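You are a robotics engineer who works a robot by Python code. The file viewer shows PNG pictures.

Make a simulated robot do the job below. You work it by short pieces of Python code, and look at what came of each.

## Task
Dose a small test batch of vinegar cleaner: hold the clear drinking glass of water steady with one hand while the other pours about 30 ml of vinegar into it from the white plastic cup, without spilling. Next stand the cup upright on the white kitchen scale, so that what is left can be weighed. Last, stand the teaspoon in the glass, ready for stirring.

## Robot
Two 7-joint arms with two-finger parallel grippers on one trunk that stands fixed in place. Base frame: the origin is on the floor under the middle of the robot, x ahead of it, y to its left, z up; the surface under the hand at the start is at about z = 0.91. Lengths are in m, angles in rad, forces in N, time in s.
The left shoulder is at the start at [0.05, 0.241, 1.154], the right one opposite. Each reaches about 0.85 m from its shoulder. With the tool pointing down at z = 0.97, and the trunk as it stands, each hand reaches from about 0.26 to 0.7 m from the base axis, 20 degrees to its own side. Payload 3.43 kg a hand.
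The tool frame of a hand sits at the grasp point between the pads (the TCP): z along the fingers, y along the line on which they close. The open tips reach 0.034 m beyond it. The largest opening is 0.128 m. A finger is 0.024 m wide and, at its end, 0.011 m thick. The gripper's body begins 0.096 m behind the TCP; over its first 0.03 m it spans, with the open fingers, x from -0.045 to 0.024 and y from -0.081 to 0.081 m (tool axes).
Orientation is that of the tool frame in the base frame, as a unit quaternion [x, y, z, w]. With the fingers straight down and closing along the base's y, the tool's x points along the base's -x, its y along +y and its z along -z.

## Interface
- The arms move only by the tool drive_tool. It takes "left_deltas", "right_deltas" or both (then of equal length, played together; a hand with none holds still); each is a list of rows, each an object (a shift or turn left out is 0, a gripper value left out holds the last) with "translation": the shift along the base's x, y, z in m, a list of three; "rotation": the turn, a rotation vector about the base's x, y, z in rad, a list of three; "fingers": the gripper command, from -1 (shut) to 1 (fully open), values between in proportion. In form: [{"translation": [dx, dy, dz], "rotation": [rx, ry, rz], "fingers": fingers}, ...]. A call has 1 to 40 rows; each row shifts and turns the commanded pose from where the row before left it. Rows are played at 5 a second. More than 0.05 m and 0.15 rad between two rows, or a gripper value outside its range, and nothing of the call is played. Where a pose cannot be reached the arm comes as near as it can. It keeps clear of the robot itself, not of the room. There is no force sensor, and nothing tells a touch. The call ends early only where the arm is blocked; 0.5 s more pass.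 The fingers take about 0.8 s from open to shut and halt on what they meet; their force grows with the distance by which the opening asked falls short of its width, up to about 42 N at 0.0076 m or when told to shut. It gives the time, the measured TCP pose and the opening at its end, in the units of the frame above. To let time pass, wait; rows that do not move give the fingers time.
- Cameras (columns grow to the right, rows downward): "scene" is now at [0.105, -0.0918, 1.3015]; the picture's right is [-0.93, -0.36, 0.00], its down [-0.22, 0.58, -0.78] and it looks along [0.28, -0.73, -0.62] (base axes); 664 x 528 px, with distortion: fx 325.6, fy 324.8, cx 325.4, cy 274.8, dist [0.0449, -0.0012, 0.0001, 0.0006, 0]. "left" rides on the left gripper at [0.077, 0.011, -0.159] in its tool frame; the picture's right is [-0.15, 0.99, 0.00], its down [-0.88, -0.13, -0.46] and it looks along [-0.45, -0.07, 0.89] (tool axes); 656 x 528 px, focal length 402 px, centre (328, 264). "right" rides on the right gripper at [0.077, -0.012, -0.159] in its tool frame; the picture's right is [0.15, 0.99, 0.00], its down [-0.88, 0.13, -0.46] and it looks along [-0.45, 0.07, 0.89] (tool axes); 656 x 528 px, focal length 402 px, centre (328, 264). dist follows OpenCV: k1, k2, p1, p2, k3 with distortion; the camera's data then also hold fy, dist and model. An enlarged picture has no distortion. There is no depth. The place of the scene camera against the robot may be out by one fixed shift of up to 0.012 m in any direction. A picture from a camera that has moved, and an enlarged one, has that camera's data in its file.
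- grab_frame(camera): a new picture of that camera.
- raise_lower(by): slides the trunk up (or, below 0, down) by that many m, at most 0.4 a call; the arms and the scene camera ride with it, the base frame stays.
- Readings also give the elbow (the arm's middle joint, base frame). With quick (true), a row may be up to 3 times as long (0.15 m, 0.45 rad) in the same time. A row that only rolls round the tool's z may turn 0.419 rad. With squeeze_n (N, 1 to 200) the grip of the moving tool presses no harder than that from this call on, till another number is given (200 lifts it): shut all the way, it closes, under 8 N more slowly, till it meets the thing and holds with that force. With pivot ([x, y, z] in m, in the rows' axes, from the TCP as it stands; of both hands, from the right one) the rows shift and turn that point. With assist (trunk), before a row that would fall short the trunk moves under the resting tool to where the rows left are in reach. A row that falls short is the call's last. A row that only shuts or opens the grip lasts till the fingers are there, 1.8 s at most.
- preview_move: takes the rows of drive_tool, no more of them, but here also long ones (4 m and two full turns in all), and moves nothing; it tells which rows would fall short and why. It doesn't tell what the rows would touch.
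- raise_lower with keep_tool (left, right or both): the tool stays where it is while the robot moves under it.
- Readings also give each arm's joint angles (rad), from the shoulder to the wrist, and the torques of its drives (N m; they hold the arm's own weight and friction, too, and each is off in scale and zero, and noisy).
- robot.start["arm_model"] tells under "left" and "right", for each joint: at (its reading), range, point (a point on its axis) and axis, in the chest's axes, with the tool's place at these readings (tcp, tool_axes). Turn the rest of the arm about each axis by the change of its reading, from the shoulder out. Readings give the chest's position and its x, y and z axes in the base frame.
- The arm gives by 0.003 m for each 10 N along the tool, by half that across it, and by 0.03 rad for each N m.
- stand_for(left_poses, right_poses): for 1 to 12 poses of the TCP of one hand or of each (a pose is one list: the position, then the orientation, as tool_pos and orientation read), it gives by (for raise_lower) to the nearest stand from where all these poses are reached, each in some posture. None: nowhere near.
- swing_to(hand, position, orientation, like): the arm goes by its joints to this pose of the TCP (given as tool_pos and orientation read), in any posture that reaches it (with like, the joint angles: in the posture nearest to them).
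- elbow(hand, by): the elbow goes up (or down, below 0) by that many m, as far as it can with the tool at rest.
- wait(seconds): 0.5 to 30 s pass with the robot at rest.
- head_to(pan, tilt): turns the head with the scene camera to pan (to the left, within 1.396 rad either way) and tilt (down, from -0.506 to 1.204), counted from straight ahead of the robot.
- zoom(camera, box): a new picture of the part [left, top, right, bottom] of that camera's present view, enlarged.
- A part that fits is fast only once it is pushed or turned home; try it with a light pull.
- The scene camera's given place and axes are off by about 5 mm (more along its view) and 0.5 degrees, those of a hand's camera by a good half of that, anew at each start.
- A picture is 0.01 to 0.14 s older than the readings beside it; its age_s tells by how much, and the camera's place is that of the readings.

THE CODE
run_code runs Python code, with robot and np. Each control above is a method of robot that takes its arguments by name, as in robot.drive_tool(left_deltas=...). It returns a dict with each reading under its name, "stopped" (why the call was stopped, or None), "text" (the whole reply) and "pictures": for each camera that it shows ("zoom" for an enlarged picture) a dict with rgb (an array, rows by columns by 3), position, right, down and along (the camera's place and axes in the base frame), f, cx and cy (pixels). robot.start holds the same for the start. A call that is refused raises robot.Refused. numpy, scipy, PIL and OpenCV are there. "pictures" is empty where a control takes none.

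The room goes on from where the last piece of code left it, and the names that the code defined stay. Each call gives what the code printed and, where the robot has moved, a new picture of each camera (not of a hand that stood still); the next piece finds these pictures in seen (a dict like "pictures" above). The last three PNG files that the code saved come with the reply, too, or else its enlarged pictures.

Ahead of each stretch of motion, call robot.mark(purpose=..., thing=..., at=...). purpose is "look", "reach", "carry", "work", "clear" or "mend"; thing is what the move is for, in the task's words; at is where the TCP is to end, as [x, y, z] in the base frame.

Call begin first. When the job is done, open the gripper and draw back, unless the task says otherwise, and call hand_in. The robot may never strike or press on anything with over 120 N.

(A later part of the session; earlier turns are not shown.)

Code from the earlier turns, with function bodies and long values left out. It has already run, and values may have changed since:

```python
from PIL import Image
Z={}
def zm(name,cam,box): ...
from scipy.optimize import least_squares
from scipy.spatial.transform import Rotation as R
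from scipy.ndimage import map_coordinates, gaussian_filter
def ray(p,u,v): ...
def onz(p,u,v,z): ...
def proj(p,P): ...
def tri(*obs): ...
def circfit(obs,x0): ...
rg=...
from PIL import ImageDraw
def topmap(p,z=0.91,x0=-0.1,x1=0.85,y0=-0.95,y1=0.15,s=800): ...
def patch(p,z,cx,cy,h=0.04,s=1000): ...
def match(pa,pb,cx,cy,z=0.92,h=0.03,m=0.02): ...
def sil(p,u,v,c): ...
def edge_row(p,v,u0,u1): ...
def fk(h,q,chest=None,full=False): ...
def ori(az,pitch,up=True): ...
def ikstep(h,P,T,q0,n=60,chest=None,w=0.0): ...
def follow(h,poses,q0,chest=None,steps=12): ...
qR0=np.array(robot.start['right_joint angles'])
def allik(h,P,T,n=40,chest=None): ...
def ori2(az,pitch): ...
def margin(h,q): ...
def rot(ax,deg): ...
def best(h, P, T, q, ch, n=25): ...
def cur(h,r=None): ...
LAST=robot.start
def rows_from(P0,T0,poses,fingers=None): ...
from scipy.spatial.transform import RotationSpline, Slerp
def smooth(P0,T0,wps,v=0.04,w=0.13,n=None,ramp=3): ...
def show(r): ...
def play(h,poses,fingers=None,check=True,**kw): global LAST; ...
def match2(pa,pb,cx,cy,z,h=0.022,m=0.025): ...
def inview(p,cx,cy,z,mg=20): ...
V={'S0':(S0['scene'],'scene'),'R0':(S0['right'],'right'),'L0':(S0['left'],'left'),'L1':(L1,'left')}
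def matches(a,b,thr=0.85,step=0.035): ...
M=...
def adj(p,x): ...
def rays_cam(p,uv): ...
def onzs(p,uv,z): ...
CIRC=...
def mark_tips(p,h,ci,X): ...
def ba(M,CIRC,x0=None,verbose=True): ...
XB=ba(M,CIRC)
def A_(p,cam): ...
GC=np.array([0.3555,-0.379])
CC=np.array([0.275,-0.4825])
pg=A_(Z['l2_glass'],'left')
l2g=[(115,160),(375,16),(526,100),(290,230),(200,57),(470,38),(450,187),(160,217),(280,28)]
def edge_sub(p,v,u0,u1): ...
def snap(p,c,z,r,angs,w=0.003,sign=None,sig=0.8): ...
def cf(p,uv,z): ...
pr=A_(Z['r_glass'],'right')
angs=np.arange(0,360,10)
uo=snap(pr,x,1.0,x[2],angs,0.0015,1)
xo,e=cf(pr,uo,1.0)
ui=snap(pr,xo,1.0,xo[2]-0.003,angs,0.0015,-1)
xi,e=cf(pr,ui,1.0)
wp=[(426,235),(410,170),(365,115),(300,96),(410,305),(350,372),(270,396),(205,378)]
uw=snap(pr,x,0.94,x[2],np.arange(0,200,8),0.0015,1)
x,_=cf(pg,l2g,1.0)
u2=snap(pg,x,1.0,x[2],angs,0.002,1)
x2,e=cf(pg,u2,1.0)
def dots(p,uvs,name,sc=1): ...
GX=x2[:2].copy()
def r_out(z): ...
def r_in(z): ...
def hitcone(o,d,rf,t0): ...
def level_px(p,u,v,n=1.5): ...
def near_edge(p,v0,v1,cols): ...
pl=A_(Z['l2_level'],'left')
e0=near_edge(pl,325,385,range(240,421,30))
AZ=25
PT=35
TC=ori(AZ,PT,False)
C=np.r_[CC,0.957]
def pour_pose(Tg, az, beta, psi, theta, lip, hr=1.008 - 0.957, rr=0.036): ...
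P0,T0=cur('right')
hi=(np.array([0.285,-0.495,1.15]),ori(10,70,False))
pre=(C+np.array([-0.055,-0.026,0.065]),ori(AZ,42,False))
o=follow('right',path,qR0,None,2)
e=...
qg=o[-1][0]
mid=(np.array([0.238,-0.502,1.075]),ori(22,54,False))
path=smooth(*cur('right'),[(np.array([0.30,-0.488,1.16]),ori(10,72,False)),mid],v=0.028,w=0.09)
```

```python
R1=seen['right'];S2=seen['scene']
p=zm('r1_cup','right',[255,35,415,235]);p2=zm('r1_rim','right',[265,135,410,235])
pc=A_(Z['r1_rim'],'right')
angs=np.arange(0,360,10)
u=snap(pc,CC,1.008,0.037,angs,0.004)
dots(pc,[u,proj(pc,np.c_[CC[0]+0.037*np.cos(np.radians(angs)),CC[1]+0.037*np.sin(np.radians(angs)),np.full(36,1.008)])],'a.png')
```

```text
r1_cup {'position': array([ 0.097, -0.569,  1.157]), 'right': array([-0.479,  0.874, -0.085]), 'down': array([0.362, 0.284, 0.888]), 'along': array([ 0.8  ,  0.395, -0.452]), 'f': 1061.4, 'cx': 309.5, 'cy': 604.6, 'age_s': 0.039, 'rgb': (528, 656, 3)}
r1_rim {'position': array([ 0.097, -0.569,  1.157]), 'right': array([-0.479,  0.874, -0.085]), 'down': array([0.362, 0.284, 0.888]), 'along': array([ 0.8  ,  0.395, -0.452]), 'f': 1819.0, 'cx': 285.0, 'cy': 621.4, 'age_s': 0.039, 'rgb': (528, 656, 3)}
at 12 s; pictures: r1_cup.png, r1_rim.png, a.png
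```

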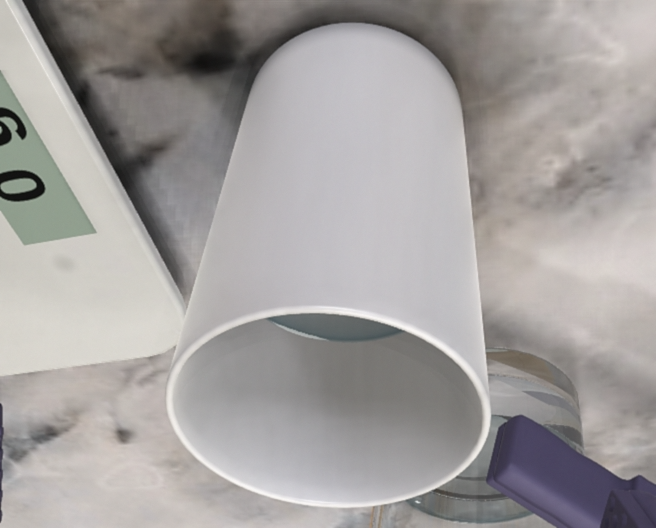

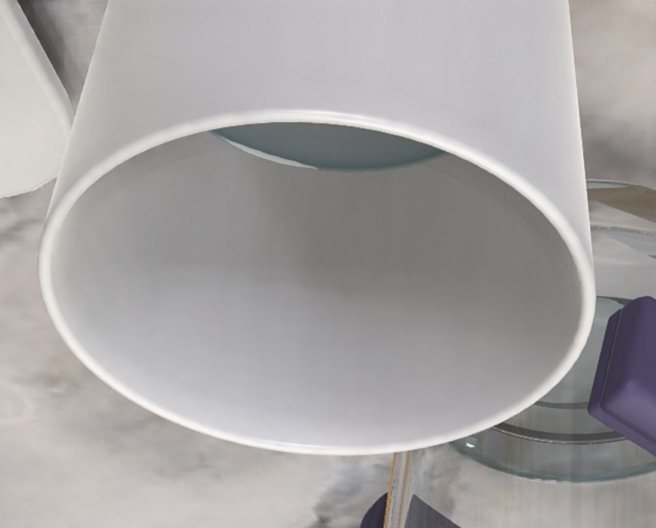

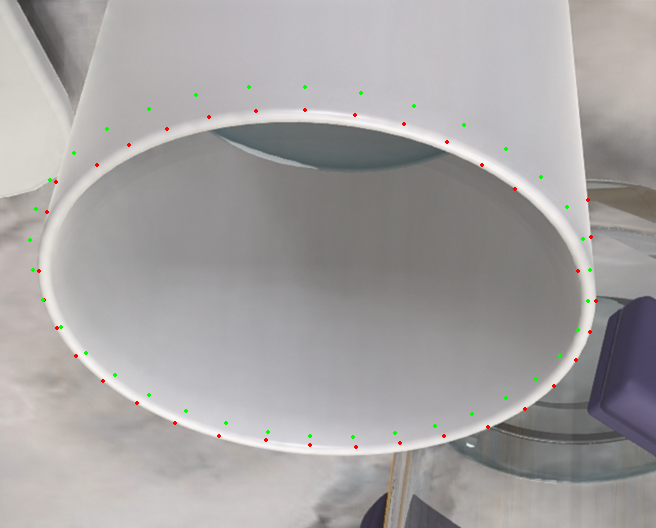

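```python
r1c=[(38,268),(310,110),(596,300),(350,455),(129,145),(490,159),(525,409),(137,403),(70,190),(570,232),(220,438),(450,441)]
V['R1']=(R1,'right')
for a in ('S0','R0','L1'):
    m=matches(a,'R1',0.85,0.025);print(a,len(m));M+=m
CIRC['cup'].append(('r1_rim','right',r1c))
CIRC['glass'][0]=('r_glass','right',rg)
CIRC['glass'].append(('l2_glass','left',[tuple(a) for a in u2[::3]]))
XB=ba(M,CIRC,XB)
cx=XB[23:27];pc=A_(Z['r1_cup'],'right')
for uv in ((176,352),(200,262),(225,172),(247,100),(487,360),(478,270),(470,180),(463,115)): print(uv,sil(pc,*uv,cx))
pc=A_(Z['r1_rim'],'right')
print('rim here',cf(pc,r1c,cx[2]))
cxy=cf(pc,r1c,cx[2])[0]
for uv in ((340,171),(400,165),(270,161)):
    o,d=ray(pc,*uv);ts=np.linspace(0.2,0.4,2001);P=o+ts[:,None]*d;rr=np.hypot(*(P[:,:2]-cxy[:2]).T);k=np.argmin(rr)
    i=k+np.argmax(rr[k:]>0.0349-(cx[2]-P[k:,2])*0.08);print('liquid',P[i],rr[i])
```

```text
S0 11
R0 17
L1 4
cams mm/mrad
 [[ 2.482  7.884 -5.386  4.405 -4.427 -7.984]
 [-1.17  -2.514 10.927  4.804  6.313 -1.379]
 [-1.096 -0.007  2.671 -4.819  6.63   0.778]]
table 0.9106 circles [0.3557, -0.3784, 1.001, 0.0397, 0.2755, -0.4809, 1.0096, 0.0368, -0.0004, 0.0001, 0.0, 0.0001]
  S0R0 62 med 0.33 max 3.2
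  S0L0 36 med 0.19 max 0.7
  S0L1 46 med 0.31 max 22.8
  R0L0 44 med 0.3 max 19.6
  R0L1 24 med 0.31 max 2.8
  L0L1 12 med 0.32 max 0.6
  S0R1 22 med 0.26 max 1.1
  R0R1 34 med 0.35 max 19.8
  L1R1 8 med 0.24 max 0.4
  glassr_glass 12 med 0.36 max 1.4
  glassl_glass 10 med 0.23 max 1.4
  glasss_glass 8 med 0.99 max 1.5
  glassl1_glass 10 med 0.53 max 2.1
  glassl2_glass 12 med 0.74 max 2.2
  cupr_cup 9 med 0.43 max 0.9
  cups_cup 8 med 0.52 max 1.8
  cupl1_cup 8 med 0.54 max 1.2
  cupr1_rim 12 med 0.34 max 0.5
  tips 16 med 0.57 max 1.8
  prior 22 med 0.58 max 2.2
(176, 352) (0.0357, 0.9995)
(200, 262) (0.0338, 0.9713)
(225, 172) (0.0314, 0.9397)
(247, 100) (0.0288, 0.9115)
(487, 360) (0.0361, 0.9938)
(478, 270) (0.0338, 0.9658)
(470, 180) (0.0315, 0.9346)
(463, 115) (0.0293, 0.9098)
rim here (array([ 0.276, -0.48 ,  0.037]), np.float64(6.045038057388499e-05))
liquid [ 0.302 -0.465  0.96 ] 0.030984595784816524
liquid [ 0.296 -0.457  0.959] 0.030916513338531168
liquid [ 0.306 -0.475  0.96 ] 0.03100221752693487
at 12 s; pictures: none, as the robot has not moved
```

```python
ZT=0.9105;CC=np.array([0.2758,-0.4805]);GC=np.array([0.3562,-0.3785])
def cupvol(theta,head=0.0,H=0.095,r1=0.0349,sl=0.079):
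    h=np.linspace(-H,0,600);r=r1+sl*h;t=np.tan(np.radians(theta))
    if theta==0: return np.trapezoid(np.pi*r**2*(h<=head),h)*1e6
    x0=np.clip((r1+(h-head/np.cos(np.radians(theta)))/t)/r,-1,1)
    return np.trapezoid(r**2*(np.arccos(x0)-x0*np.sqrt(1-x0**2)),h)*1e6
V0=cupvol(0,-0.0499);print('V0',V0,[(t,round(cupvol(t),1)) for t in range(50,70,2)])
C=np.r_[CC,0.957];TC=ori(AZ,PT,False)
path=smooth(*cur('right'),[(np.array([0.252,-0.4915,1.0]),ori(AZ,40,False)),(C,TC)],v=0.02,w=0.07)
n=len(path);f=list(np.linspace(0.7,0.45,n))+[-1];path+=[path[-1]]
robot.mark(purpose='reach',thing='white plastic cup',at=C.tolist())
r=play('right',path,f,squeeze_n=14)
```

```text
V0 120.82539595022605 [(50, np.float64(151.9)), (52, np.float64(143.1)), (54, np.float64(133.6)), (56, np.float64(123.4)), (58, np.float64(112.4)), (60, np.float64(101.1)), (62, np.float64(90.0)), (64, np.float64(79.1)), (66, np.float64(68.6)), (68, np.float64(58.5))]
left [0.3556, -0.3705, 0.97] [-0.549, 0.549, -0.445, -0.446] gap 0.0758 q [1.36, -0.225, -1.794, 1.321, -0.707, -0.017, -1.019] elbow [0.3384, 0.1504, 1.0869]
right [0.2743, -0.4809, 0.9577] [-0.194, 0.866, 0.098, 0.449] gap 0.0677 q [1.836, 2.494, -1.82, 2.129, 2.112, -0.977, -1.016] elbow [-0.1759, -0.4445, 1.0847]
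t 16.1 stopped None chest [0.0012, 0.0006, 1.1535]
err [-0.002 -0.     0.001] [-0.006  0.002  0.002]
at 16 s; pictures: scene, right
```

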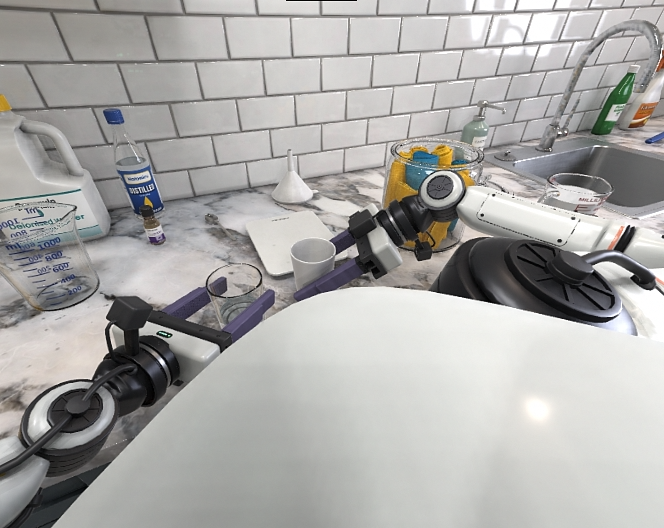

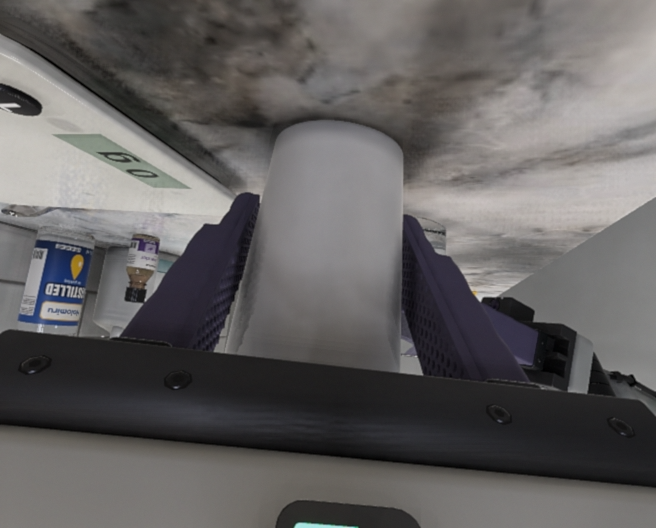

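```python
from scipy.spatial import cKDTree
Pg,Tg=cur('right')
ZR=1.0096
def cone_pts(r0,r1,z0,z1,n=72,m=34):
    a=np.linspace(0,2*np.pi,n,endpoint=False);s=np.linspace(0,1,m)
    return np.array([[(r0+(r1-r0)*t)*np.cos(b),(r0+(r1-r0)*t)*np.sin(b),z0+(z1-z0)*t] for t in s for b in a])
def box_pts(lo,hi,st=0.004):
    ax=[np.linspace(l,h,max(2,int((h-l)/st)+1)) for l,h in zip(lo,hi)];G=np.stack(np.meshgrid(*ax,indexing='ij'),-1).reshape(-1,3)
    k=(np.isclose(G,lo)|np.isclose(G,hi)).any(1);return G[k]
def hand_pts(gap):
    g=gap/2;L=[]
    for s in (1,-1):
        for z0,z1,th in ((-0.005,0.034,0.013),(-0.096,-0.005,0.020)):
            L.append(box_pts([-0.012,min(s*g,s*(g+th)),z0],[0.012,max(s*g,s*(g+th)),z1],0.003))
    L.append(box_pts([-0.045,-0.081,-0.16],[0.024,0.081,-0.096],0.006))
    L.append(box_pts([0.05,-0.035,-0.205],[0.107,0.035,-0.148],0.008))
    L.append(cone_pts(0.048,0.048,-0.29,-0.16,24,14))
    return np.vstack(L)
cup_w=cone_pts(0.029,0.0368,ZT,ZR)+np.r_[CC,0]
cup_t=(cup_w-Pg)@Tg
rimc_t=(np.r_[CC,ZR]-Pg)@Tg; axis_t=np.array([0,0,1.])@Tg
glass_w=cone_pts(0.035,0.0397,ZT,1.001)+np.r_[GC,0]
PL,TLm=cur('left');left_w=hand_pts(0.076)@TLm.T+PL
SC=np.array([[0.364,-0.486],[0.51,-0.635],[0.392,-0.756],[0.246,-0.596]])
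trees={'glass':cKDTree(glass_w),'left':cKDTree(left_w)}
hand_t=hand_pts(0.068)
def clear(P,T,objs):
    out={}
    for nm,pts in objs.items():
        W=pts@T.T+P;out[nm+'_z']=round(float(W[:,2].min()),3)
        for k,t in trees.items(): out[nm+'-'+k]=round(float(t.query(W,distance_upper_bound=0.2)[0].min()),3)
    return out
def cupstate(P,T):
    a=T@axis_t;c=P+T@rimc_t;th=np.degrees(np.arccos(np.clip(a[2],-1,1)));h=a[:2]/max(1e-9,np.linalg.norm(a[:2]))
    dn=np.r_[h*a[2],-np.linalg.norm(a[:2])];return round(float(th),2),round(float(np.degrees(np.arctan2(h[1],h[0]))),1),c+0.036*dn
BETA=68;PSI=128;U=np.array([np.cos(np.radians(PSI)),np.sin(np.radians(PSI)),0])
def ppose(theta,back=0.012,up=0.025):
    Rc=rot([-U[1],U[0],0],theta)@rot([0,0,1],PSI-AZ-BETA);T=Rc@Tg
    P=np.zeros(3);lip=cupstate(P,T)[2]
    return np.r_[GC,1.001+up]-back*U-lip,T
P50,T50=ppose(50,0.014,0.03)
sl=Slerp([0,1],R.from_matrix([Tg,T50]))
wps=[(Pg+[0.008,-0.003,0.03],Tg),(np.array([0.35,-0.495,1.022]),sl(0.2).as_matrix()),(np.array([0.395,-0.465,1.035]),sl(0.6).as_matrix()),(P50,T50),ppose(54,0.013,0.027)]
path=smooth(Pg,Tg,wps,v=0.016,w=0.085,ramp=4)
print(len(path))
for P,T in path+[ppose(57),ppose(60,up=0.024),ppose(63,up=0.023)]: print(P,cupstate(P,T),clear(P,T,{'cup':cup_t,'hand':hand_t}))
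print(robot.preview_move(right_deltas=rows_from(Pg,Tg,path+[ppose(60),ppose(66)]))['text'])
o=follow('right',path+[ppose(63)],np.array(LAST['right_joint angles']),None,1)
for q,e in o[::4]+[o[-1]]: print(q,round(e,4),fk('right',q,None,True)[2][3])
```

```text
22
[ 0.274 -0.481  0.96 ] (0.0, -16.8, array([ 0.276, -0.481,  1.012])) {'cup_z': 0.912, 'cup-glass': 0.054, 'cup-left': 0.046, 'hand_z': 0.93, 'hand-glass': 0.047, 'hand-left': 0.029}
[ 0.275 -0.481  0.965] (0.0, -16.8, array([ 0.277, -0.481,  1.017])) {'cup_z': 0.918, 'cup-glass': 0.054, 'cup-left': 0.046, 'hand_z': 0.936, 'hand-glass': 0.046, 'hand-left': 0.028}
[ 0.277 -0.482  0.975] (0.0, -16.8, array([ 0.279, -0.482,  1.027])) {'cup_z': 0.928, 'cup-glass': 0.055, 'cup-left': 0.047, 'hand_z': 0.945, 'hand-glass': 0.044, 'hand-left': 0.026}
[ 0.282 -0.484  0.988] (0.0, -16.8, array([ 0.284, -0.483,  1.039])) {'cup_z': 0.94, 'cup-glass': 0.054, 'cup-left': 0.048, 'hand_z': 0.958, 'hand-glass': 0.04, 'hand-left': 0.023}
[ 0.293 -0.487  0.998] (2.33, 111.3, array([ 0.281, -0.451,  1.049])) {'cup_z': 0.95, 'cup-glass': 0.051, 'cup-left': 0.05, 'hand_z': 0.967, 'hand-glass': 0.035, 'hand-left': 0.026}
[ 0.306 -0.489  1.006] (4.24, 111.9, array([ 0.293, -0.452,  1.055])) {'cup_z': 0.957, 'cup-glass': 0.048, 'cup-left': 0.054, 'hand_z': 0.973, 'hand-glass': 0.028, 'hand-left': 0.031}
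[ 0.321 -0.492  1.012] (6.01, 112.4, array([ 0.306, -0.453,  1.06 ])) {'cup_z': 0.962, 'cup-glass': 0.046, 'cup-left': 0.058, 'hand_z': 0.977, 'hand-glass': 0.023, 'hand-left': 0.036}
[ 0.335 -0.494  1.017] (7.86, 113.0, array([ 0.32 , -0.454,  1.064])) {'cup_z': 0.966, 'cup-glass': 0.046, 'cup-left': 0.064, 'hand_z': 0.981, 'hand-glass': 0.021, 'hand-left': 0.043}
[ 0.35  -0.495  1.022] (10.14, 113.8, array([ 0.333, -0.454,  1.067])) {'cup_z': 0.97, 'cup-glass': 0.047, 'cup-left': 0.071, 'hand_z': 0.984, 'hand-glass': 0.021, 'hand-left': 0.052}
[ 0.361 -0.493  1.026] (14.13, 115.1, array([ 0.342, -0.449,  1.067])) {'cup_z': 0.973, 'cup-glass': 0.046, 'cup-left': 0.069, 'hand_z': 0.985, 'hand-glass': 0.021, 'hand-left': 0.051}
[ 0.372 -0.487  1.029] (18.11, 116.4, array([ 0.351, -0.441,  1.067])) {'cup_z': 0.975, 'cup-glass': 0.043, 'cup-left': 0.063, 'hand_z': 0.986, 'hand-glass': 0.019, 'hand-left': 0.044}
[ 0.382 -0.48   1.032] (22.08, 117.7, array([ 0.359, -0.432,  1.067])) {'cup_z': 0.977, 'cup-glass': 0.039, 'cup-left': 0.058, 'hand_z': 0.986, 'hand-glass': 0.017, 'hand-left': 0.037}
[ 0.39  -0.472  1.034] (26.03, 119.1, array([ 0.365, -0.423,  1.065])) {'cup_z': 0.979, 'cup-glass': 0.035, 'cup-left': 0.053, 'hand_z': 0.985, 'hand-glass': 0.015, 'hand-left': 0.031}
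[ 0.395 -0.465  1.035] (29.98, 120.4, array([ 0.367, -0.415,  1.062])) {'cup_z': 0.98, 'cup-glass': 0.032, 'cup-left': 0.048, 'hand_z': 0.984, 'hand-glass': 0.013, 'hand-left': 0.027}
[ 0.397 -0.46   1.034] (33.9, 121.8, array([ 0.367, -0.409,  1.057])) {'cup_z': 0.979, 'cup-glass': 0.028, 'cup-left': 0.044, 'hand_z': 0.981, 'hand-glass': 0.01, 'hand-left': 0.022}
[ 0.399 -0.454  1.032] (37.81, 123.3, array([ 0.367, -0.402,  1.051])) {'cup_z': 0.977, 'cup-glass': 0.023, 'cup-left': 0.039, 'hand_z': 0.977, 'hand-glass': 0.006, 'hand-left': 0.016}
[ 0.401 -0.448  1.029] (41.7, 124.7, array([ 0.367, -0.396,  1.044])) {'cup_z': 0.974, 'cup-glass': 0.017, 'cup-left': 0.034, 'hand_z': 0.973, 'hand-glass': 0.003, 'hand-left': 0.01}
[ 0.402 -0.443  1.027] (45.56, 126.2, array([ 0.366, -0.392,  1.037])) {'cup_z': 0.973, 'cup-glass': 0.012, 'cup-left': 0.029, 'hand_z': 0.969, 'hand-glass': 0.001, 'hand-left': 0.005}
[ 0.402 -0.441  1.026] (48.91, 127.6, array([ 0.365, -0.39 ,  1.032])) {'cup_z': 0.972, 'cup-glass': 0.009, 'cup-left': 0.027, 'hand_z': 0.967, 'hand-glass': 0.001, 'hand-left': 0.003}
[ 0.402 -0.44   1.026] (51.62, 128.0, array([ 0.365, -0.389,  1.03 ])) {'cup_z': 0.974, 'cup-glass': 0.009, 'cup-left': 0.027, 'hand_z': 0.967, 'hand-glass': 0.001, 'hand-left': 0.003}
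[ 0.402 -0.44   1.027] (53.41, 128.0, array([ 0.364, -0.389,  1.028])) {'cup_z': 0.975, 'cup-glass': 0.008, 'cup-left': 0.028, 'hand_z': 0.968, 'hand-glass': 0.001, 'hand-left': 0.004}
[ 0.402 -0.44   1.027] (54.0, 128.0, array([ 0.364, -0.389,  1.028])) {'cup_z': 0.975, 'cup-glass': 0.008, 'cup-left': 0.028, 'hand_z': 0.968, 'hand-glass': 0.002, 'hand-left': 0.005}
[ 0.401 -0.439  1.028] (57.0, 128.0, array([ 0.364, -0.388,  1.026])) {'cup_z': 0.978, 'cup-glass': 0.008, 'cup-left': 0.029, 'hand_z': 0.969, 'hand-glass': 0.003, 'hand-left': 0.006}
[ 0.401 -0.439  1.031] (60.0, 128.0, array([ 0.364, -0.388,  1.025])) {'cup_z': 0.982, 'cup-glass': 0.009, 'cup-left': 0.031, 'hand_z': 0.971, 'hand-glass': 0.004, 'hand-left': 0.008}
[ 0.401 -0.438  1.033] (63.0, 128.0, array([ 0.364, -0.388,  1.024])) {'cup_z': 0.985, 'cup-glass': 0.01, 'cup-left': 0.033, 'hand_z': 0.974, 'hand-glass': 0.006, 'hand-left': 0.011}
every row is in reach
[ 1.833  2.493 -1.816  2.131  2.112 -0.978 -1.011] 0.0 [-0.176 -0.443  1.088]
[ 1.822  2.412 -1.695  2.117  2.123 -1.017 -0.939] 0.0 [-0.161 -0.462  1.098]
[ 1.835  2.205 -1.66   2.031  2.064 -0.985 -0.949] 0.0 [-0.112 -0.502  1.109]
[ 1.848  2.078 -1.655  2.064  1.937 -0.929 -1.078] 0.0 [-0.078 -0.521  1.116]
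[ 1.849  2.05  -1.681  2.147  1.815 -0.87  -1.262] 0.0 [-0.07  -0.525  1.118]
[ 1.846  2.068 -1.701  2.216  1.706 -0.811 -1.388] 0.0 [-0.075 -0.523  1.116]
[ 1.837  2.119 -1.706  2.306  1.543 -0.724 -1.378] 0.0 [-0.089 -0.516  1.114]
at 16 s; pictures: scene
```

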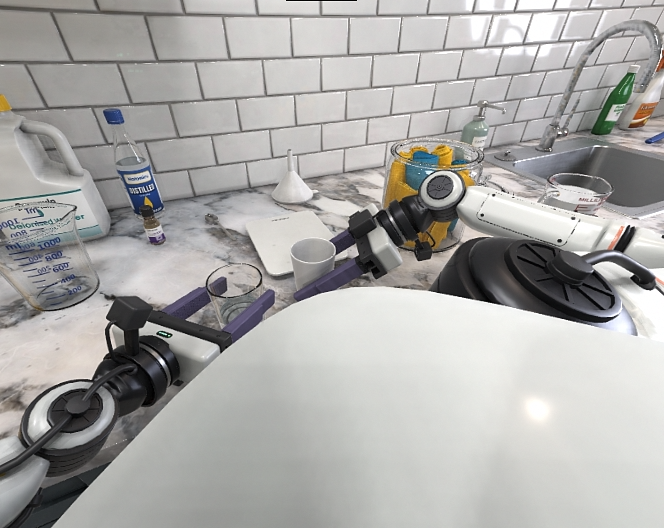

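```python
q0=np.array(LAST['right_joint angles'])
def setp(b,ps):
    global BETA,PSI,U
    BETA=b;PSI=ps;U=np.array([np.cos(np.radians(PSI)),np.sin(np.radians(PSI)),0])
for b in (20,35,45,55,68,85):
  for ps in (b+25+d for d in (0,15,30,45)):
    setp(b,ps)
    cl=[clear(*ppose(th,0.013,0.028),{'cup':cup_t,'hand':hand_t}) for th in (54,62)]
    seq=[(Pg+[0.008,-0.003,0.03],Tg),ppose(20,0.03,0.07),ppose(50,.014,.035),ppose(64,.013,.028)]
    o=follow('right',seq,q0,None,5)
    print(b,ps,{k:min(c[k] for c in cl) for k in ('cup-glass','cup-left','hand-glass','hand-left')},o[-1][0],round(margin('right',o[-1][0]),2),round(max(e for _,e in o),3))
```

```text
20 45 {'cup-glass': 0.009, 'cup-left': 0.026, 'hand-glass': 0.024, 'hand-left': 0.012} [ 2.824  1.517 -2.413  2.309  1.584 -1.997  0.09 ] 0.01 0.006
20 60 {'cup-glass': 0.009, 'cup-left': 0.033, 'hand-glass': 0.024, 'hand-left': 0.011} [ 1.426  1.596 -0.997  2.29   1.511 -1.959 -0.253] 0.05 0.0
20 75 {'cup-glass': 0.009, 'cup-left': 0.04, 'hand-glass': 0.024, 'hand-left': 0.02} [ 1.628  1.634 -1.206  2.252  1.488 -1.854 -0.58 ] 0.15 0.0
20 90 {'cup-glass': 0.009, 'cup-left': 0.047, 'hand-glass': 0.024, 'hand-left': 0.031} [ 1.788  1.647 -1.373  2.197  1.491 -1.765 -0.892] 0.24 0.0
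35 60 {'cup-glass': 0.009, 'cup-left': 0.033, 'hand-glass': 0.017, 'hand-left': 0.008} [ 1.232  1.655 -0.843  2.469  1.341 -1.891 -0.024] 0.04 0.0
35 75 {'cup-glass': 0.009, 'cup-left': 0.04, 'hand-glass': 0.017, 'hand-left': 0.019} [ 1.48   1.756 -1.1    2.436  1.331 -1.695 -0.373] 0.08 0.0
35 90 {'cup-glass': 0.009, 'cup-left': 0.047, 'hand-glass': 0.017, 'hand-left': 0.03} [ 1.677  1.805 -1.297  2.37   1.363 -1.555 -0.721] 0.14 0.0
35 105 {'cup-glass': 0.009, 'cup-left': 0.039, 'hand-glass': 0.017, 'hand-left': 0.042} [ 1.834  1.814 -1.452  2.28   1.437 -1.459 -1.06 ] 0.23 0.0
45 70 {'cup-glass': 0.009, 'cup-left': 0.037, 'hand-glass': 0.013, 'hand-left': 0.018} [ 1.288  1.786 -0.972  2.503  1.182 -1.681 -0.079] 0.01 0.026
45 85 {'cup-glass': 0.009, 'cup-left': 0.045, 'hand-glass': 0.013, 'hand-left': 0.028} [ 1.529  1.889 -1.215  2.503  1.208 -1.456 -0.446] 0.01 0.002
45 100 {'cup-glass': 0.009, 'cup-left': 0.042, 'hand-glass': 0.013, 'hand-left': 0.037} [ 1.722  1.931 -1.397  2.413  1.304 -1.31  -0.827] 0.1 0.0
45 115 {'cup-glass': 0.009, 'cup-left': 0.035, 'hand-glass': 0.013, 'hand-left': 0.029} [ 1.873  1.922 -1.537  2.294  1.451 -1.235 -1.2  ] 0.22 0.0
55 80 {'cup-glass': 0.009, 'cup-left': 0.042, 'hand-glass': 0.009, 'hand-left': 0.024} [ 1.364  1.942 -1.156  2.503  0.99  -1.422 -0.116] 0.01 0.065
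55 95 {'cup-glass': 0.009, 'cup-left': 0.044, 'hand-glass': 0.009, 'hand-left': 0.03} [ 1.597  2.024 -1.373  2.503  1.085 -1.186 -0.521] 0.01 0.021
55 110 {'cup-glass': 0.009, 'cup-left': 0.037, 'hand-glass': 0.009, 'hand-left': 0.027} [ 1.777  2.044 -1.524  2.418  1.285 -1.055 -0.956] 0.09 0.0
55 125 {'cup-glass': 0.009, 'cup-left': 0.031, 'hand-glass': 0.009, 'hand-left': 0.015} [ 1.918  2.008 -1.642  2.27   1.529 -1.023 -1.379] 0.24 0.0
68 93 {'cup-glass': 0.009, 'cup-left': 0.045, 'hand-glass': 0.002, 'hand-left': 0.028} [ 1.525  2.126 -1.484  2.503  0.701 -1.07  -0.158] 0.01 0.095
68 108 {'cup-glass': 0.009, 'cup-left': 0.038, 'hand-glass': 0.002, 'hand-left': 0.019} [ 1.717  2.165 -1.618  2.503  0.972 -0.833 -0.642] 0.01 0.016
68 123 {'cup-glass': 0.009, 'cup-left': 0.031, 'hand-glass': 0.002, 'hand-left': 0.008} [ 1.858  2.145 -1.705  2.368  1.384 -0.751 -1.201] 0.14 0.0
68 138 {'cup-glass': 0.009, 'cup-left': 0.025, 'hand-glass': 0.002, 'hand-left': 0.001} [ 1.996  2.07  -1.803  2.193  1.761 -0.819 -1.692] 0.32 0.0
85 110 {'cup-glass': 0.009, 'cup-left': 0.037, 'hand-glass': 0.0, 'hand-left': 0.015} [ 1.847  2.288 -1.937  2.503  0.447 -0.648 -0.274] 0.01 0.054
85 125 {'cup-glass': 0.009, 'cup-left': 0.031, 'hand-glass': 0.0, 'hand-left': 0.008} [ 1.874  2.263 -1.904  2.42   1.11  -0.416 -0.964] 0.09 0.0
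85 140 {'cup-glass': 0.009, 'cup-left': 0.024, 'hand-glass': 0.0, 'hand-left': 0.006} [ 2.052  2.204 -1.977  2.232  1.841 -0.551 -1.758] 0.28 0.0
85 155 {'cup-glass': 0.009, 'cup-left': 0.022, 'hand-glass': 0.0, 'hand-left': 0.007} [ 2.178  2.089 -2.067  2.04   2.205 -0.761 -2.159] 0.47 0.0
at 16 s; pictures: none, as the robot has not moved
```

```python
setp(35,105)
P50,T50=ppose(51,0.014,0.034)
sl=Slerp([0,1],R.from_matrix([Tg,T50]))
wps=[(Pg+[0.008,-0.003,0.03],Tg),(np.array([0.335,-0.49,1.022]),sl(0.2).as_matrix()),(np.array([0.368,-0.472,1.038]),sl(0.6).as_matrix()),(P50,T50)]
path=smooth(Pg,Tg,wps,v=0.016,w=0.085,ramp=4)
cl=[clear(P,T,{'cup':cup_t,'hand':hand_t}) for P,T in path]
mn={k:min(c[k] for c in cl) for k in cl[0]};print(len(path),mn,[cupstate(*a)[0] for a in path])
if min(mn['cup-glass'],mn['hand-glass'],mn['hand-left'])>0.01:
    robot.mark(purpose='carry',thing='white plastic cup',at=P50.tolist())
    r=play('right',path,-1,squeeze_n=20)
    print(cupstate(*cur('right')))
```

```text
21 {'cup_z': 0.912, 'cup-glass': 0.013, 'cup-left': 0.042, 'hand_z': 0.93, 'hand-glass': 0.011, 'hand-left': 0.023} [0.0, 0.0, 0.0, 0.11, 2.85, 5.14, 7.46, 10.52, 14.3, 18.07, 21.82, 25.56, 29.28, 32.98, 36.65, 40.29, 43.9, 47.03, 49.24, 50.56, 51.0]
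left [0.3555, -0.3707, 0.97] [-0.549, 0.549, -0.445, -0.446] gap 0.0758 q [1.346, -0.225, -1.791, 1.314, -0.714, -0.012, -1.026] elbow [0.3399, 0.1549, 1.0879]
right [0.3766, -0.4546, 1.0327] [-0.646, 0.724, -0.122, 0.21] gap 0.0118 q [1.686, 1.838, -1.365, 2.128, 1.665, -1.367, -1.152] elbow [-0.0151, -0.5452, 1.1528]
t 20.8 stopped None chest [-0.0002, -0.0007, 1.1566]
err [ 0.001 -0.001  0.002] [ 0.002 -0.001 -0.004]
(50.91, 104.9, array([ 0.361, -0.393,  1.037]))
at 21 s; pictures: scene, right
```

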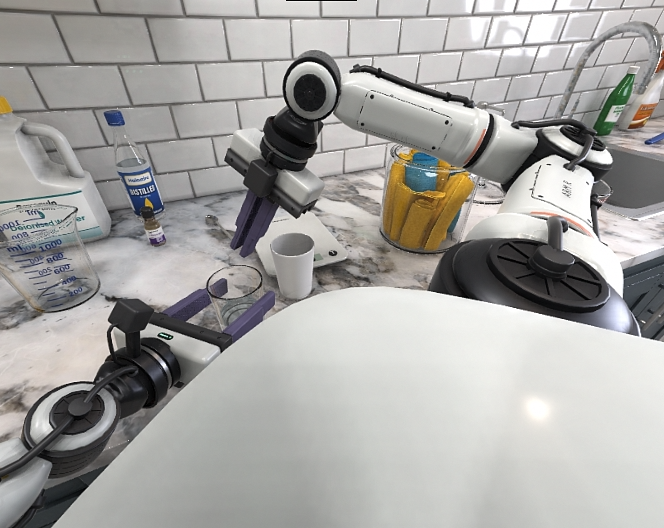

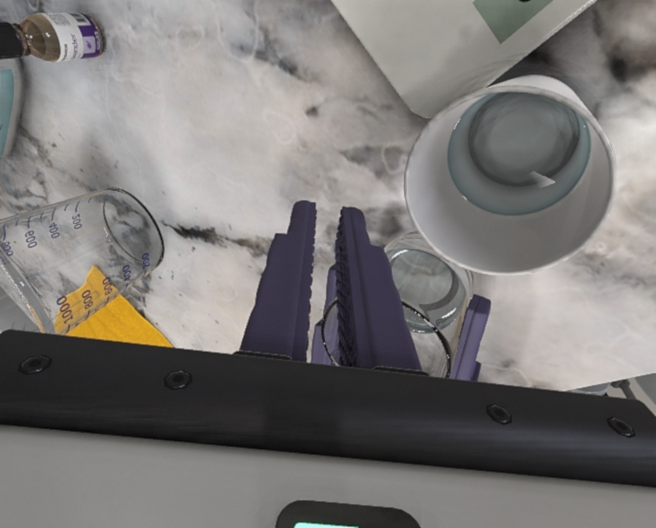

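```python
print(r['text'])
R2=seen['right'];S3=seen['scene']
L3=robot.grab_frame(camera='left')['pictures']['left'];Image.fromarray(L3['rgb']).save('a.png')
p=zm('s3_cup','scene',[230,200,370,320]);p=zm('r2_cup','right',[390,60,630,290])
```

```text
time_s: 20.8
left_tool_pos: [0.3555, -0.3707, 0.97]
left_orientation: [-0.549, 0.549, -0.445, -0.446]
left_finger_gap: 0.0758
left_joint angles: [1.346, -0.225, -1.791, 1.314, -0.714, -0.012, -1.026]
left_joint torques: [11.86, -1.88, 7.41, 2.12, -0.02, -0.72, 0.02]
left_elbow: [0.3399, 0.1549, 1.0879]
right_tool_pos: [0.3766, -0.4546, 1.0327]
right_orientation: [-0.646, 0.724, -0.122, 0.21]
right_finger_gap: 0.0118
right_joint angles: [1.686, 1.838, -1.365, 2.128, 1.665, -1.367, -1.152]
right_joint torques: [3.32, -0.66, 3.8, -0.53, -0.15, 0.42, -0.12]
right_elbow: [-0.0151, -0.5452, 1.1528]
right joints allow a turn about the tool's z of: [4.014, -1.745]
trunk travel left (down, up): [-0.325, 0.076]
chest position: [-0.0002, -0.0007, 1.1566]
chest axes: [[1.0, 0.0, 0.0], [0.0, 1.0, 0.0], [0.0, 0.0, 1.0]]
head pan, tilt: [-1.206, 0.67]
s3_cup {'position': array([ 0.105, -0.092,  1.305]), 'right': array([-0.934, -0.356,  0.   ]), 'down': array([-0.221,  0.581, -0.784]), 'along': array([ 0.279, -0.732, -0.621]), 'f': 1420.3, 'cx': 442.2, 'cy': 326.1, 'age_s': 0.023, 'rgb': (524, 664, 3)}
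r2_cup {'position': array([ 0.306, -0.546,  1.167]), 'right': array([-0.884, -0.012, -0.467]), 'down': array([-0.26 ,  0.843,  0.471]), 'along': array([ 0.388,  0.537, -0.749]), 'f': 923.0, 'cx': -89.8, 'cy': 468.3, 'age_s': 0.045, 'rgb': (528, 656, 3)}
at 21 s; pictures: a.png, s3_cup.png, r2_cup.png
```

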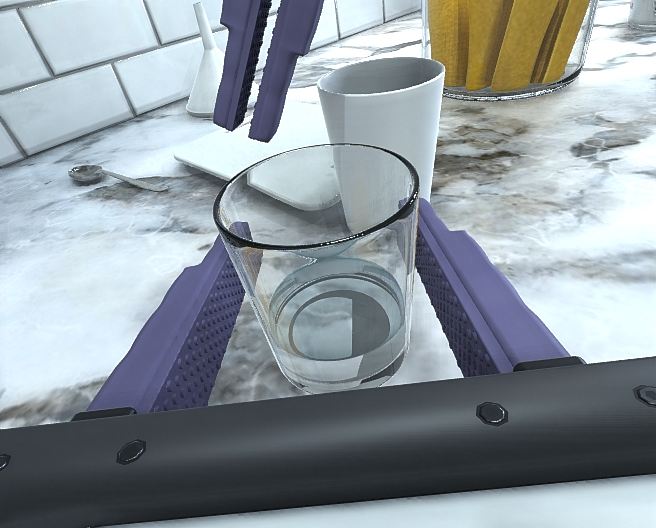

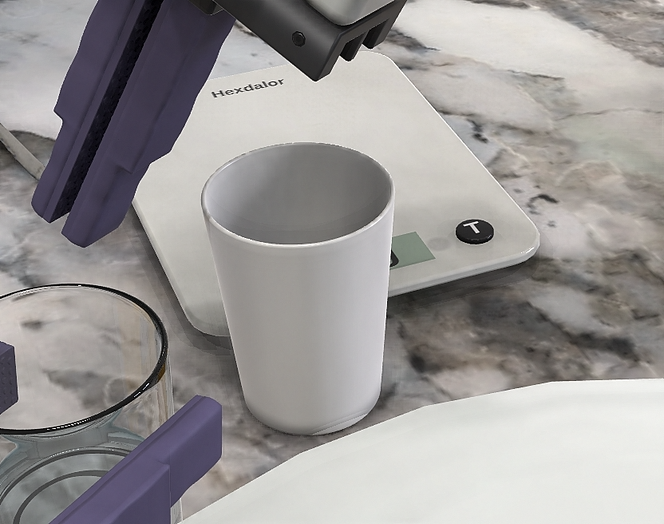

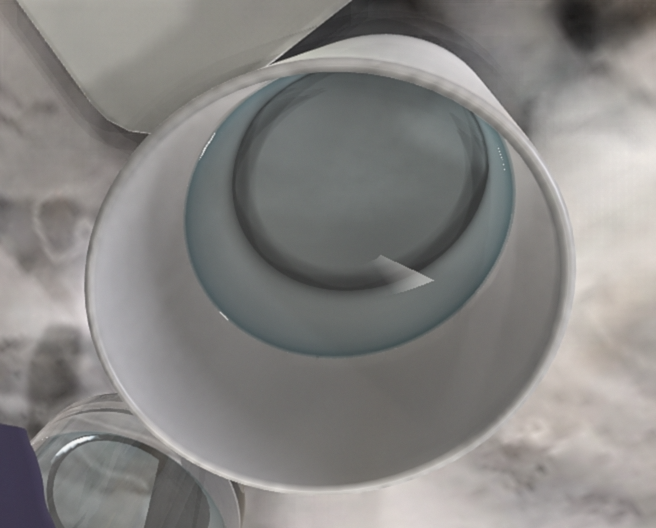

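```python
p=zm('s3_foot','scene',[265,265,345,315]);p=zm('r2_top','right',[330,0,656,180]);p=zm('l3_cup','left',[305,45,470,235])
pc=A_(Z['r2_cup'],'right');angs=np.arange(0,360,10)
pts=[(85,285),(330,58),(576,255),(330,493),(140,145),(510,120),(520,395),(140,420)]
x,_=cf(pc,pts,ZR);u=snap(pc,x,ZR,x[2],angs,0.001);x,e=cf(pc,u,ZR);print('rim',x.round(4).tolist(),e)
lp=[(185,225),(205,295),(260,340),(330,356),(420,335),(490,275),(515,200),(200,160)]
for z in (0.955,0.96,0.965):
    y,_=cf(pc,lp,z);ul=snap(pc,y,z,y[2],np.arange(0,200,10),0.001);print(z,cf(pc,ul,z)[0].round(4).tolist())
ps=A_(Z['s3_cup'],'scene');print('scene',cf(ps,[(201,200),(305,141),(394,190),(290,247),(240,157),(360,153),(360,232),(225,228)],ZR))
```

```text
s3_foot {'position': array([ 0.105, -0.092,  1.305]), 'right': array([-0.934, -0.356,  0.   ]), 'down': array([-0.221,  0.581, -0.784]), 'along': array([ 0.279, -0.732, -0.621]), 'f': 2705.6, 'cx': 501.3, 'cy': 134.9, 'age_s': 0.023, 'rgb': (524, 664, 3)}
r2_top {'position': array([ 0.306, -0.546,  1.167]), 'right': array([-0.884, -0.012, -0.467]), 'down': array([-0.26 ,  0.843,  0.471]), 'along': array([ 0.388,  0.537, -0.749]), 'f': 809.1, 'cx': -4.0, 'cy': 531.2, 'age_s': 0.045, 'rgb': (528, 656, 3)}
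l3_cup {'position': array([ 0.345, -0.23 ,  1.078]), 'right': array([-0.989,  0.031, -0.142]), 'down': array([ 0.13 ,  0.628, -0.767]), 'along': array([ 0.066, -0.778, -0.625]), 'f': 1117.3, 'cx': 162.7, 'cy': 608.6, 'age_s': 0.036, 'rgb': (528, 656, 3)}
rim [0.3163, -0.4875, 0.0364] 0.0001668074731974202
0.955 [0.3162, -0.4855, 0.0311]
0.96 [0.316, -0.4869, 0.0303]
0.965 [0.3158, -0.4883, 0.0296]
scene (array([ 0.314, -0.488,  0.036]), np.float64(0.00029469911906375434))
at 21 s; pictures: s3_foot.png, r2_top.png, l3_cup.png
```

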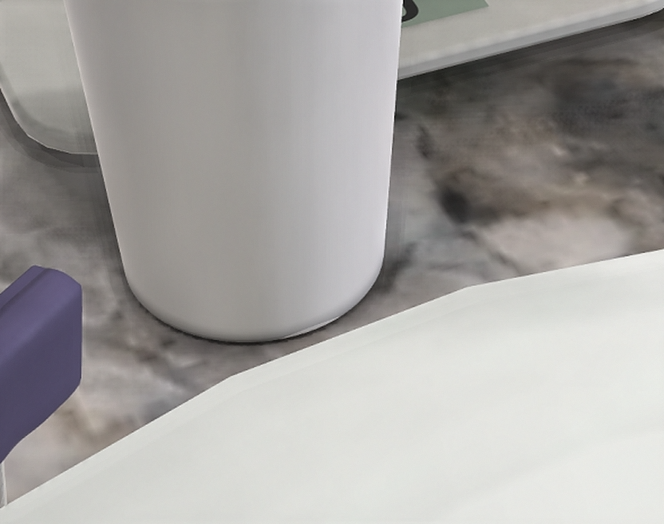

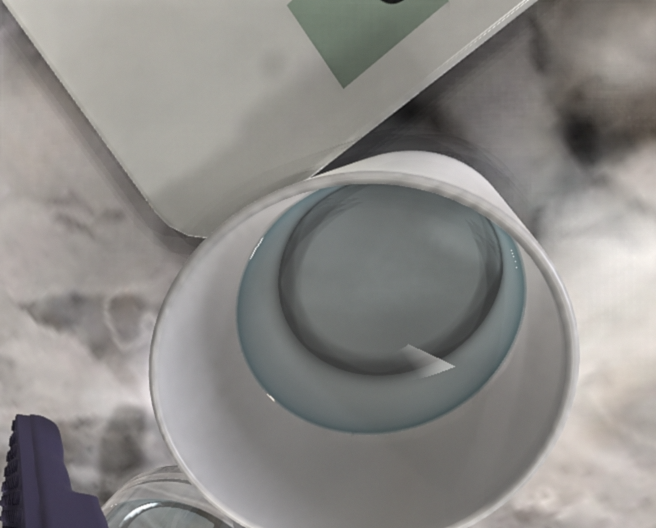

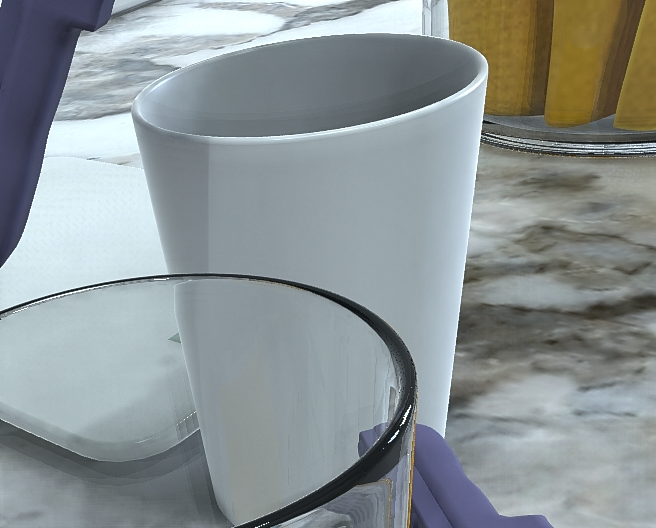

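```python
g=robot.grab_frame(camera='right');print(g['text']);print([k for k in g])
Image.fromarray(g['pictures']['right']['rgb']).save('a.png')
print(onz(A_(Z['r2_top'],'right'),195,238,0.926),onz(A_(Z['r_cup'],'right'),244,480,0.926))
print(onz(A_(Z['r2_top'],'right'),343,88,0.926),onz(A_(Z['r_cup'],'right'),70,309,0.926))
ps=A_(Z['s3_cup'],'scene');p0=A_(Z['s_all'],'scene')
print('H now',onz(ps,213,95,0.926),'H before',onz(p0,310,125,0.926),'corner',onz(ps,541,243,0.924),onz(p0,541,232,0.924),'button',onz(ps,474,229,0.93))
```

```text
taken
['stopped', 'text', 'taken', 'pictures']
[ 0.367 -0.491  0.926] [ 0.362 -0.492  0.926]
[ 0.336 -0.53   0.926] [ 0.335 -0.531  0.926]
H now [ 0.461 -0.673  0.926] H before [ 0.459 -0.673  0.926] corner [ 0.253 -0.608  0.924] [ 0.252 -0.605  0.924] button [ 0.283 -0.599  0.93 ]
at 21 s; pictures: a.png
```

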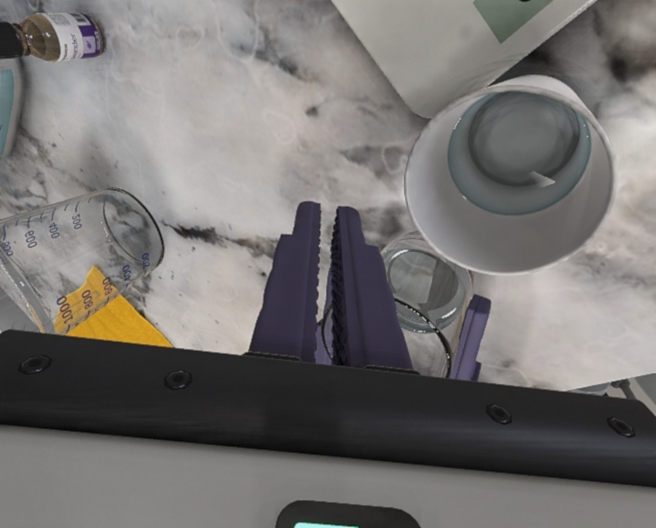

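```python
CC=np.array([0.3157,-0.4877]);AZ=27
TC=ori(AZ,35,False);C=np.r_[CC,0.963]-0.004*TC[:,2]
P0,T0=cur('right');sl=Slerp([0,1],R.from_matrix([T0,TC]))
wps=[(np.array([0.355,-0.47,1.068]),sl(0.3).as_matrix()),(np.array([0.305,-0.493,1.062]),sl(0.8).as_matrix()),(np.array([0.303,-0.4942,1.01]),TC),(C,TC)]
path=smooth(P0,T0,wps,v=0.018,w=0.1)
n=len(path)
gap=np.array([0.1 if P[2]>0.985 else 0.088 for P,_ in path]);gap[:3]=[0.02,0.04,0.07]
trees['cup']=cKDTree(cone_pts(0.029,0.0368,ZT,ZR)+np.r_[CC,0])
for (P,T),g in zip(path,gap): print(P,g,clear(P,T,{'h':hand_pts(g)}))
print('if late opening',[clear(P,T,{'h':hand_pts(0.01)})['h-cup'] for P,T in path[:10]])
print(robot.preview_move(right_deltas=rows_from(P0,T0,path))['text'])
```

```text
[ 0.376 -0.455  1.035] 0.02 {'h_z': 0.993, 'h-glass': 0.021, 'h-left': 0.043, 'h-cup': 0.014}
[ 0.373 -0.458  1.042] 0.04 {'h_z': 0.996, 'h-glass': 0.017, 'h-left': 0.049, 'h-cup': 0.007}
[ 0.368 -0.461  1.054] 0.07 {'h_z': 1.0, 'h-glass': 0.016, 'h-left': 0.049, 'h-cup': 0.002}
[ 0.362 -0.466  1.064] 0.1 {'h_z': 1.005, 'h-glass': 0.019, 'h-left': 0.045, 'h-cup': 0.002}
[ 0.355 -0.47   1.068] 0.1 {'h_z': 1.01, 'h-glass': 0.025, 'h-left': 0.049, 'h-cup': 0.005}
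[ 0.346 -0.475  1.068] 0.1 {'h_z': 1.012, 'h-glass': 0.029, 'h-left': 0.051, 'h-cup': 0.006}
[ 0.335 -0.48   1.067] 0.1 {'h_z': 1.014, 'h-glass': 0.035, 'h-left': 0.053, 'h-cup': 0.008}
[ 0.324 -0.485  1.066] 0.1 {'h_z': 1.016, 'h-glass': 0.041, 'h-left': 0.055, 'h-cup': 0.01}
[ 0.315 -0.489  1.065] 0.1 {'h_z': 1.018, 'h-glass': 0.047, 'h-left': 0.057, 'h-cup': 0.013}
[ 0.307 -0.492  1.064] 0.1 {'h_z': 1.02, 'h-glass': 0.051, 'h-left': 0.059, 'h-cup': 0.016}
[ 0.305 -0.493  1.061] 0.1 {'h_z': 1.021, 'h-glass': 0.051, 'h-left': 0.058, 'h-cup': 0.017}
[ 0.304 -0.494  1.044] 0.1 {'h_z': 1.009, 'h-glass': 0.041, 'h-left': 0.046, 'h-cup': 0.012}
[ 0.303 -0.494  1.026] 0.1 {'h_z': 0.994, 'h-glass': 0.032, 'h-left': 0.034, 'h-cup': 0.013}
[ 0.303 -0.494  1.008] 0.1 {'h_z': 0.979, 'h-glass': 0.028, 'h-left': 0.024, 'h-cup': 0.013}
[ 0.305 -0.493  0.991] 0.1 {'h_z': 0.961, 'h-glass': 0.026, 'h-left': 0.016, 'h-cup': 0.014}
[ 0.309 -0.491  0.976] 0.088 {'h_z': 0.947, 'h-glass': 0.024, 'h-left': 0.02, 'h-cup': 0.009}
[ 0.312 -0.49   0.968] 0.088 {'h_z': 0.939, 'h-glass': 0.022, 'h-left': 0.02, 'h-cup': 0.01}
[ 0.313 -0.489  0.965] 0.088 {'h_z': 0.936, 'h-glass': 0.021, 'h-left': 0.02, 'h-cup': 0.01}
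if late opening [0.018, 0.019, 0.02, 0.02, 0.02, 0.019, 0.021, 0.025, 0.028, 0.029]
every row is in reach
at 21 s; pictures: scene, right
```

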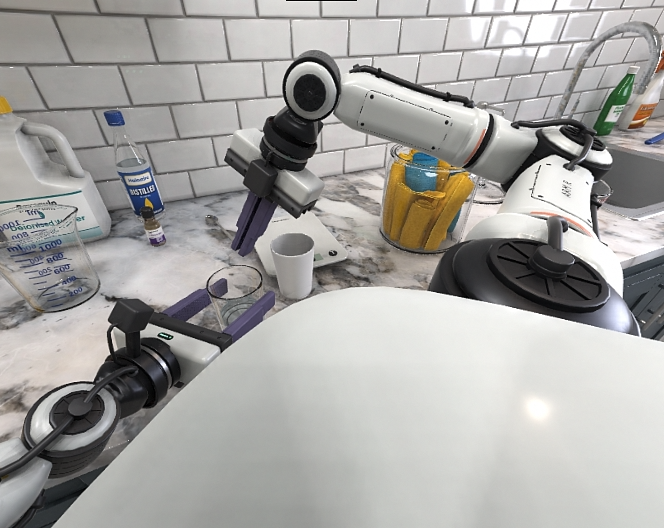

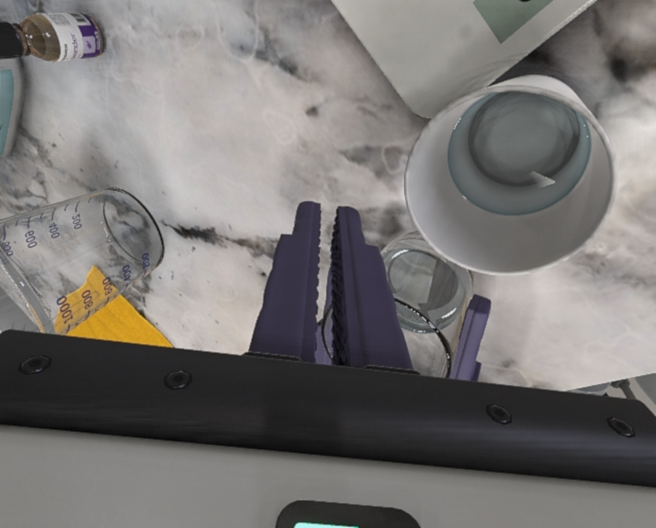

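```python
wps=[(np.array([0.365,-0.462,1.075]),sl(0.15).as_matrix()),(np.array([0.33,-0.482,1.082]),sl(0.55).as_matrix()),(np.array([0.303,-0.4942,1.06]),sl(0.92).as_matrix())]
path=smooth(P0,T0,wps,v=0.02,w=0.11);n=len(path)
gap=np.interp(np.arange(n),[0,2,5,n],[0.012,0.02,0.1,0.1])
print(n,[clear(P,T,{'h':hand_pts(g)})['h-cup'] for (P,T),g in zip(path,gap)])
robot.mark(purpose='mend',thing='white plastic cup',at=C.tolist())
r=play('right',path,gap/0.064-1,squeeze_n=20)
```

```text
14 [0.018, 0.019, 0.022, 0.019, 0.015, 0.015, 0.019, 0.023, 0.026, 0.027, 0.025, 0.023, 0.022, 0.021]
left [0.3556, -0.3706, 0.97] [-0.549, 0.549, -0.445, -0.446] gap 0.0758 q [1.374, -0.225, -1.798, 1.326, -0.7, -0.021, -1.012] elbow [0.3395, 0.1523, 1.0866]
right [0.3019, -0.4939, 1.0591] [-0.248, 0.86, 0.093, 0.436] gap 0.1003 q [1.833, 2.285, -1.48, 2.028, 2.168, -1.216, -0.838] elbow [-0.1316, -0.4849, 1.1027]
t 24.4 stopped None chest [-0.0004, -0.0004, 1.1503]
err [-0.001  0.    -0.001] [ 0.006 -0.003  0.005]
at 24 s; pictures: scene, right
```

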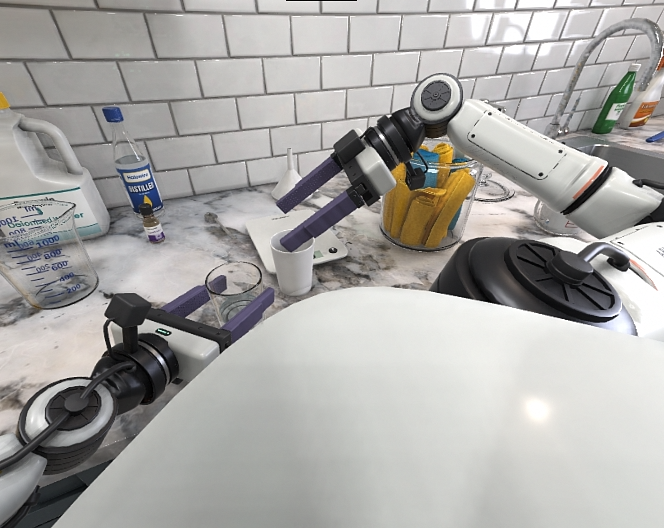

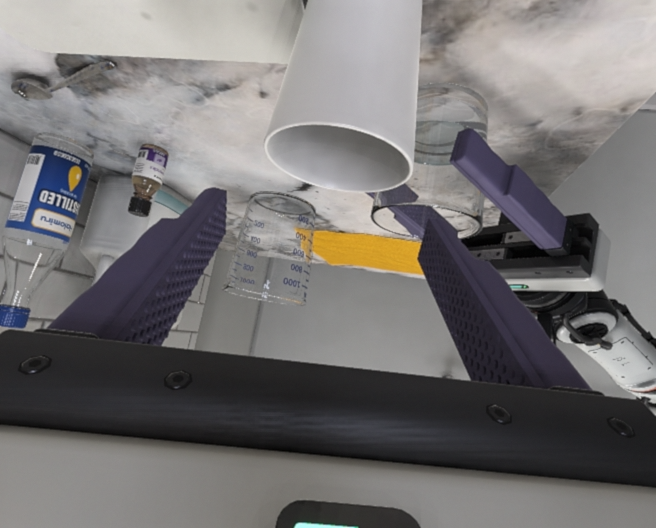

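```python
p=A_(seen['right'],'right');x,_=cf(p,[(264,145),(330,123),(414,168),(350,192),(290,127),(390,140),(285,174),(400,186)],ZR)
u=snap(p,x,ZR,x[2],np.arange(0,360,10),0.0015);print(x,cf(p,u,ZR))
if np.hypot(*(x[:2]-CC))<0.006:
    path=smooth(*cur('right'),[(np.array([0.304,-0.4937,1.005]),TC),(C,TC)],v=0.02,w=0.1)
    gap=np.array([0.1 if P[2]>0.99 else 0.084 for P,_ in path]);f=list(gap/0.064-1)+[-1]*5;path+=[path[-1]]*5
    r=play('right',path,f)
    print(r['text'])
```

```text
[ 0.317 -0.486  0.037] (array([ 0.317, -0.485,  0.036]), np.float64(0.0002588451657414212))
left [0.3556, -0.3706, 0.97] [0.55, -0.549, 0.444, 0.446] gap 0.0758 q [1.367, -0.225, -1.796, 1.323, -0.703, -0.019, -1.016] elbow [0.3395, 0.1523, 1.0866]
right [0.3129, -0.4887, 0.9668] [-0.207, 0.862, 0.106, 0.45] gap 0.0674 q [1.895, 2.354, -1.834, 2.051, 2.087, -0.984, -0.955] elbow [-0.1454, -0.4717, 1.0827]
t 28.1 stopped None chest [0.0006, -0.001, 1.1522]
err [0.    0.001 0.002] [-0.003 -0.003 -0.002]
time_s: 28.1
left_tool_pos: [0.3556, -0.3706, 0.97]
left_orientation: [0.55, -0.549, 0.444, 0.446]
left_finger_gap: 0.0758
left_joint angles: [1.367, -0.225, -1.796, 1.323, -0.703, -0.019, -1.016]
left_joint torques: [11.93, -2.02, 7.32, 2.13, 0.03, -0.84, 0.0]
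left_elbow: [0.3395, 0.1523, 1.0866]
right_tool_pos: [0.3129, -0.4887, 0.9668]
right_orientation: [-0.207, 0.862, 0.106, 0.45]
right_finger_gap: 0.0674
right_joint angles: [1.895, 2.354, -1.834, 2.051, 2.087, -0.984, -0.955]
right_joint torques: [-1.76, -3.03, 4.01, 2.49, 0.53, 0.39, -0.06]
right_elbow: [-0.1454, -0.4717, 1.0827]
right joints allow a turn about the tool's z of: [4.538, -2.094]
trunk travel left (down, up): [-0.325, 0.076]
chest position: [0.0006, -0.001, 1.1522]
chest axes: [[1.0, 0.0, 0.0], [0.0, 1.0, 0.0], [0.0, 0.0, 1.0]]
head pan, tilt: [-1.206, 0.67]
at 28 s; pictures: scene, right
```

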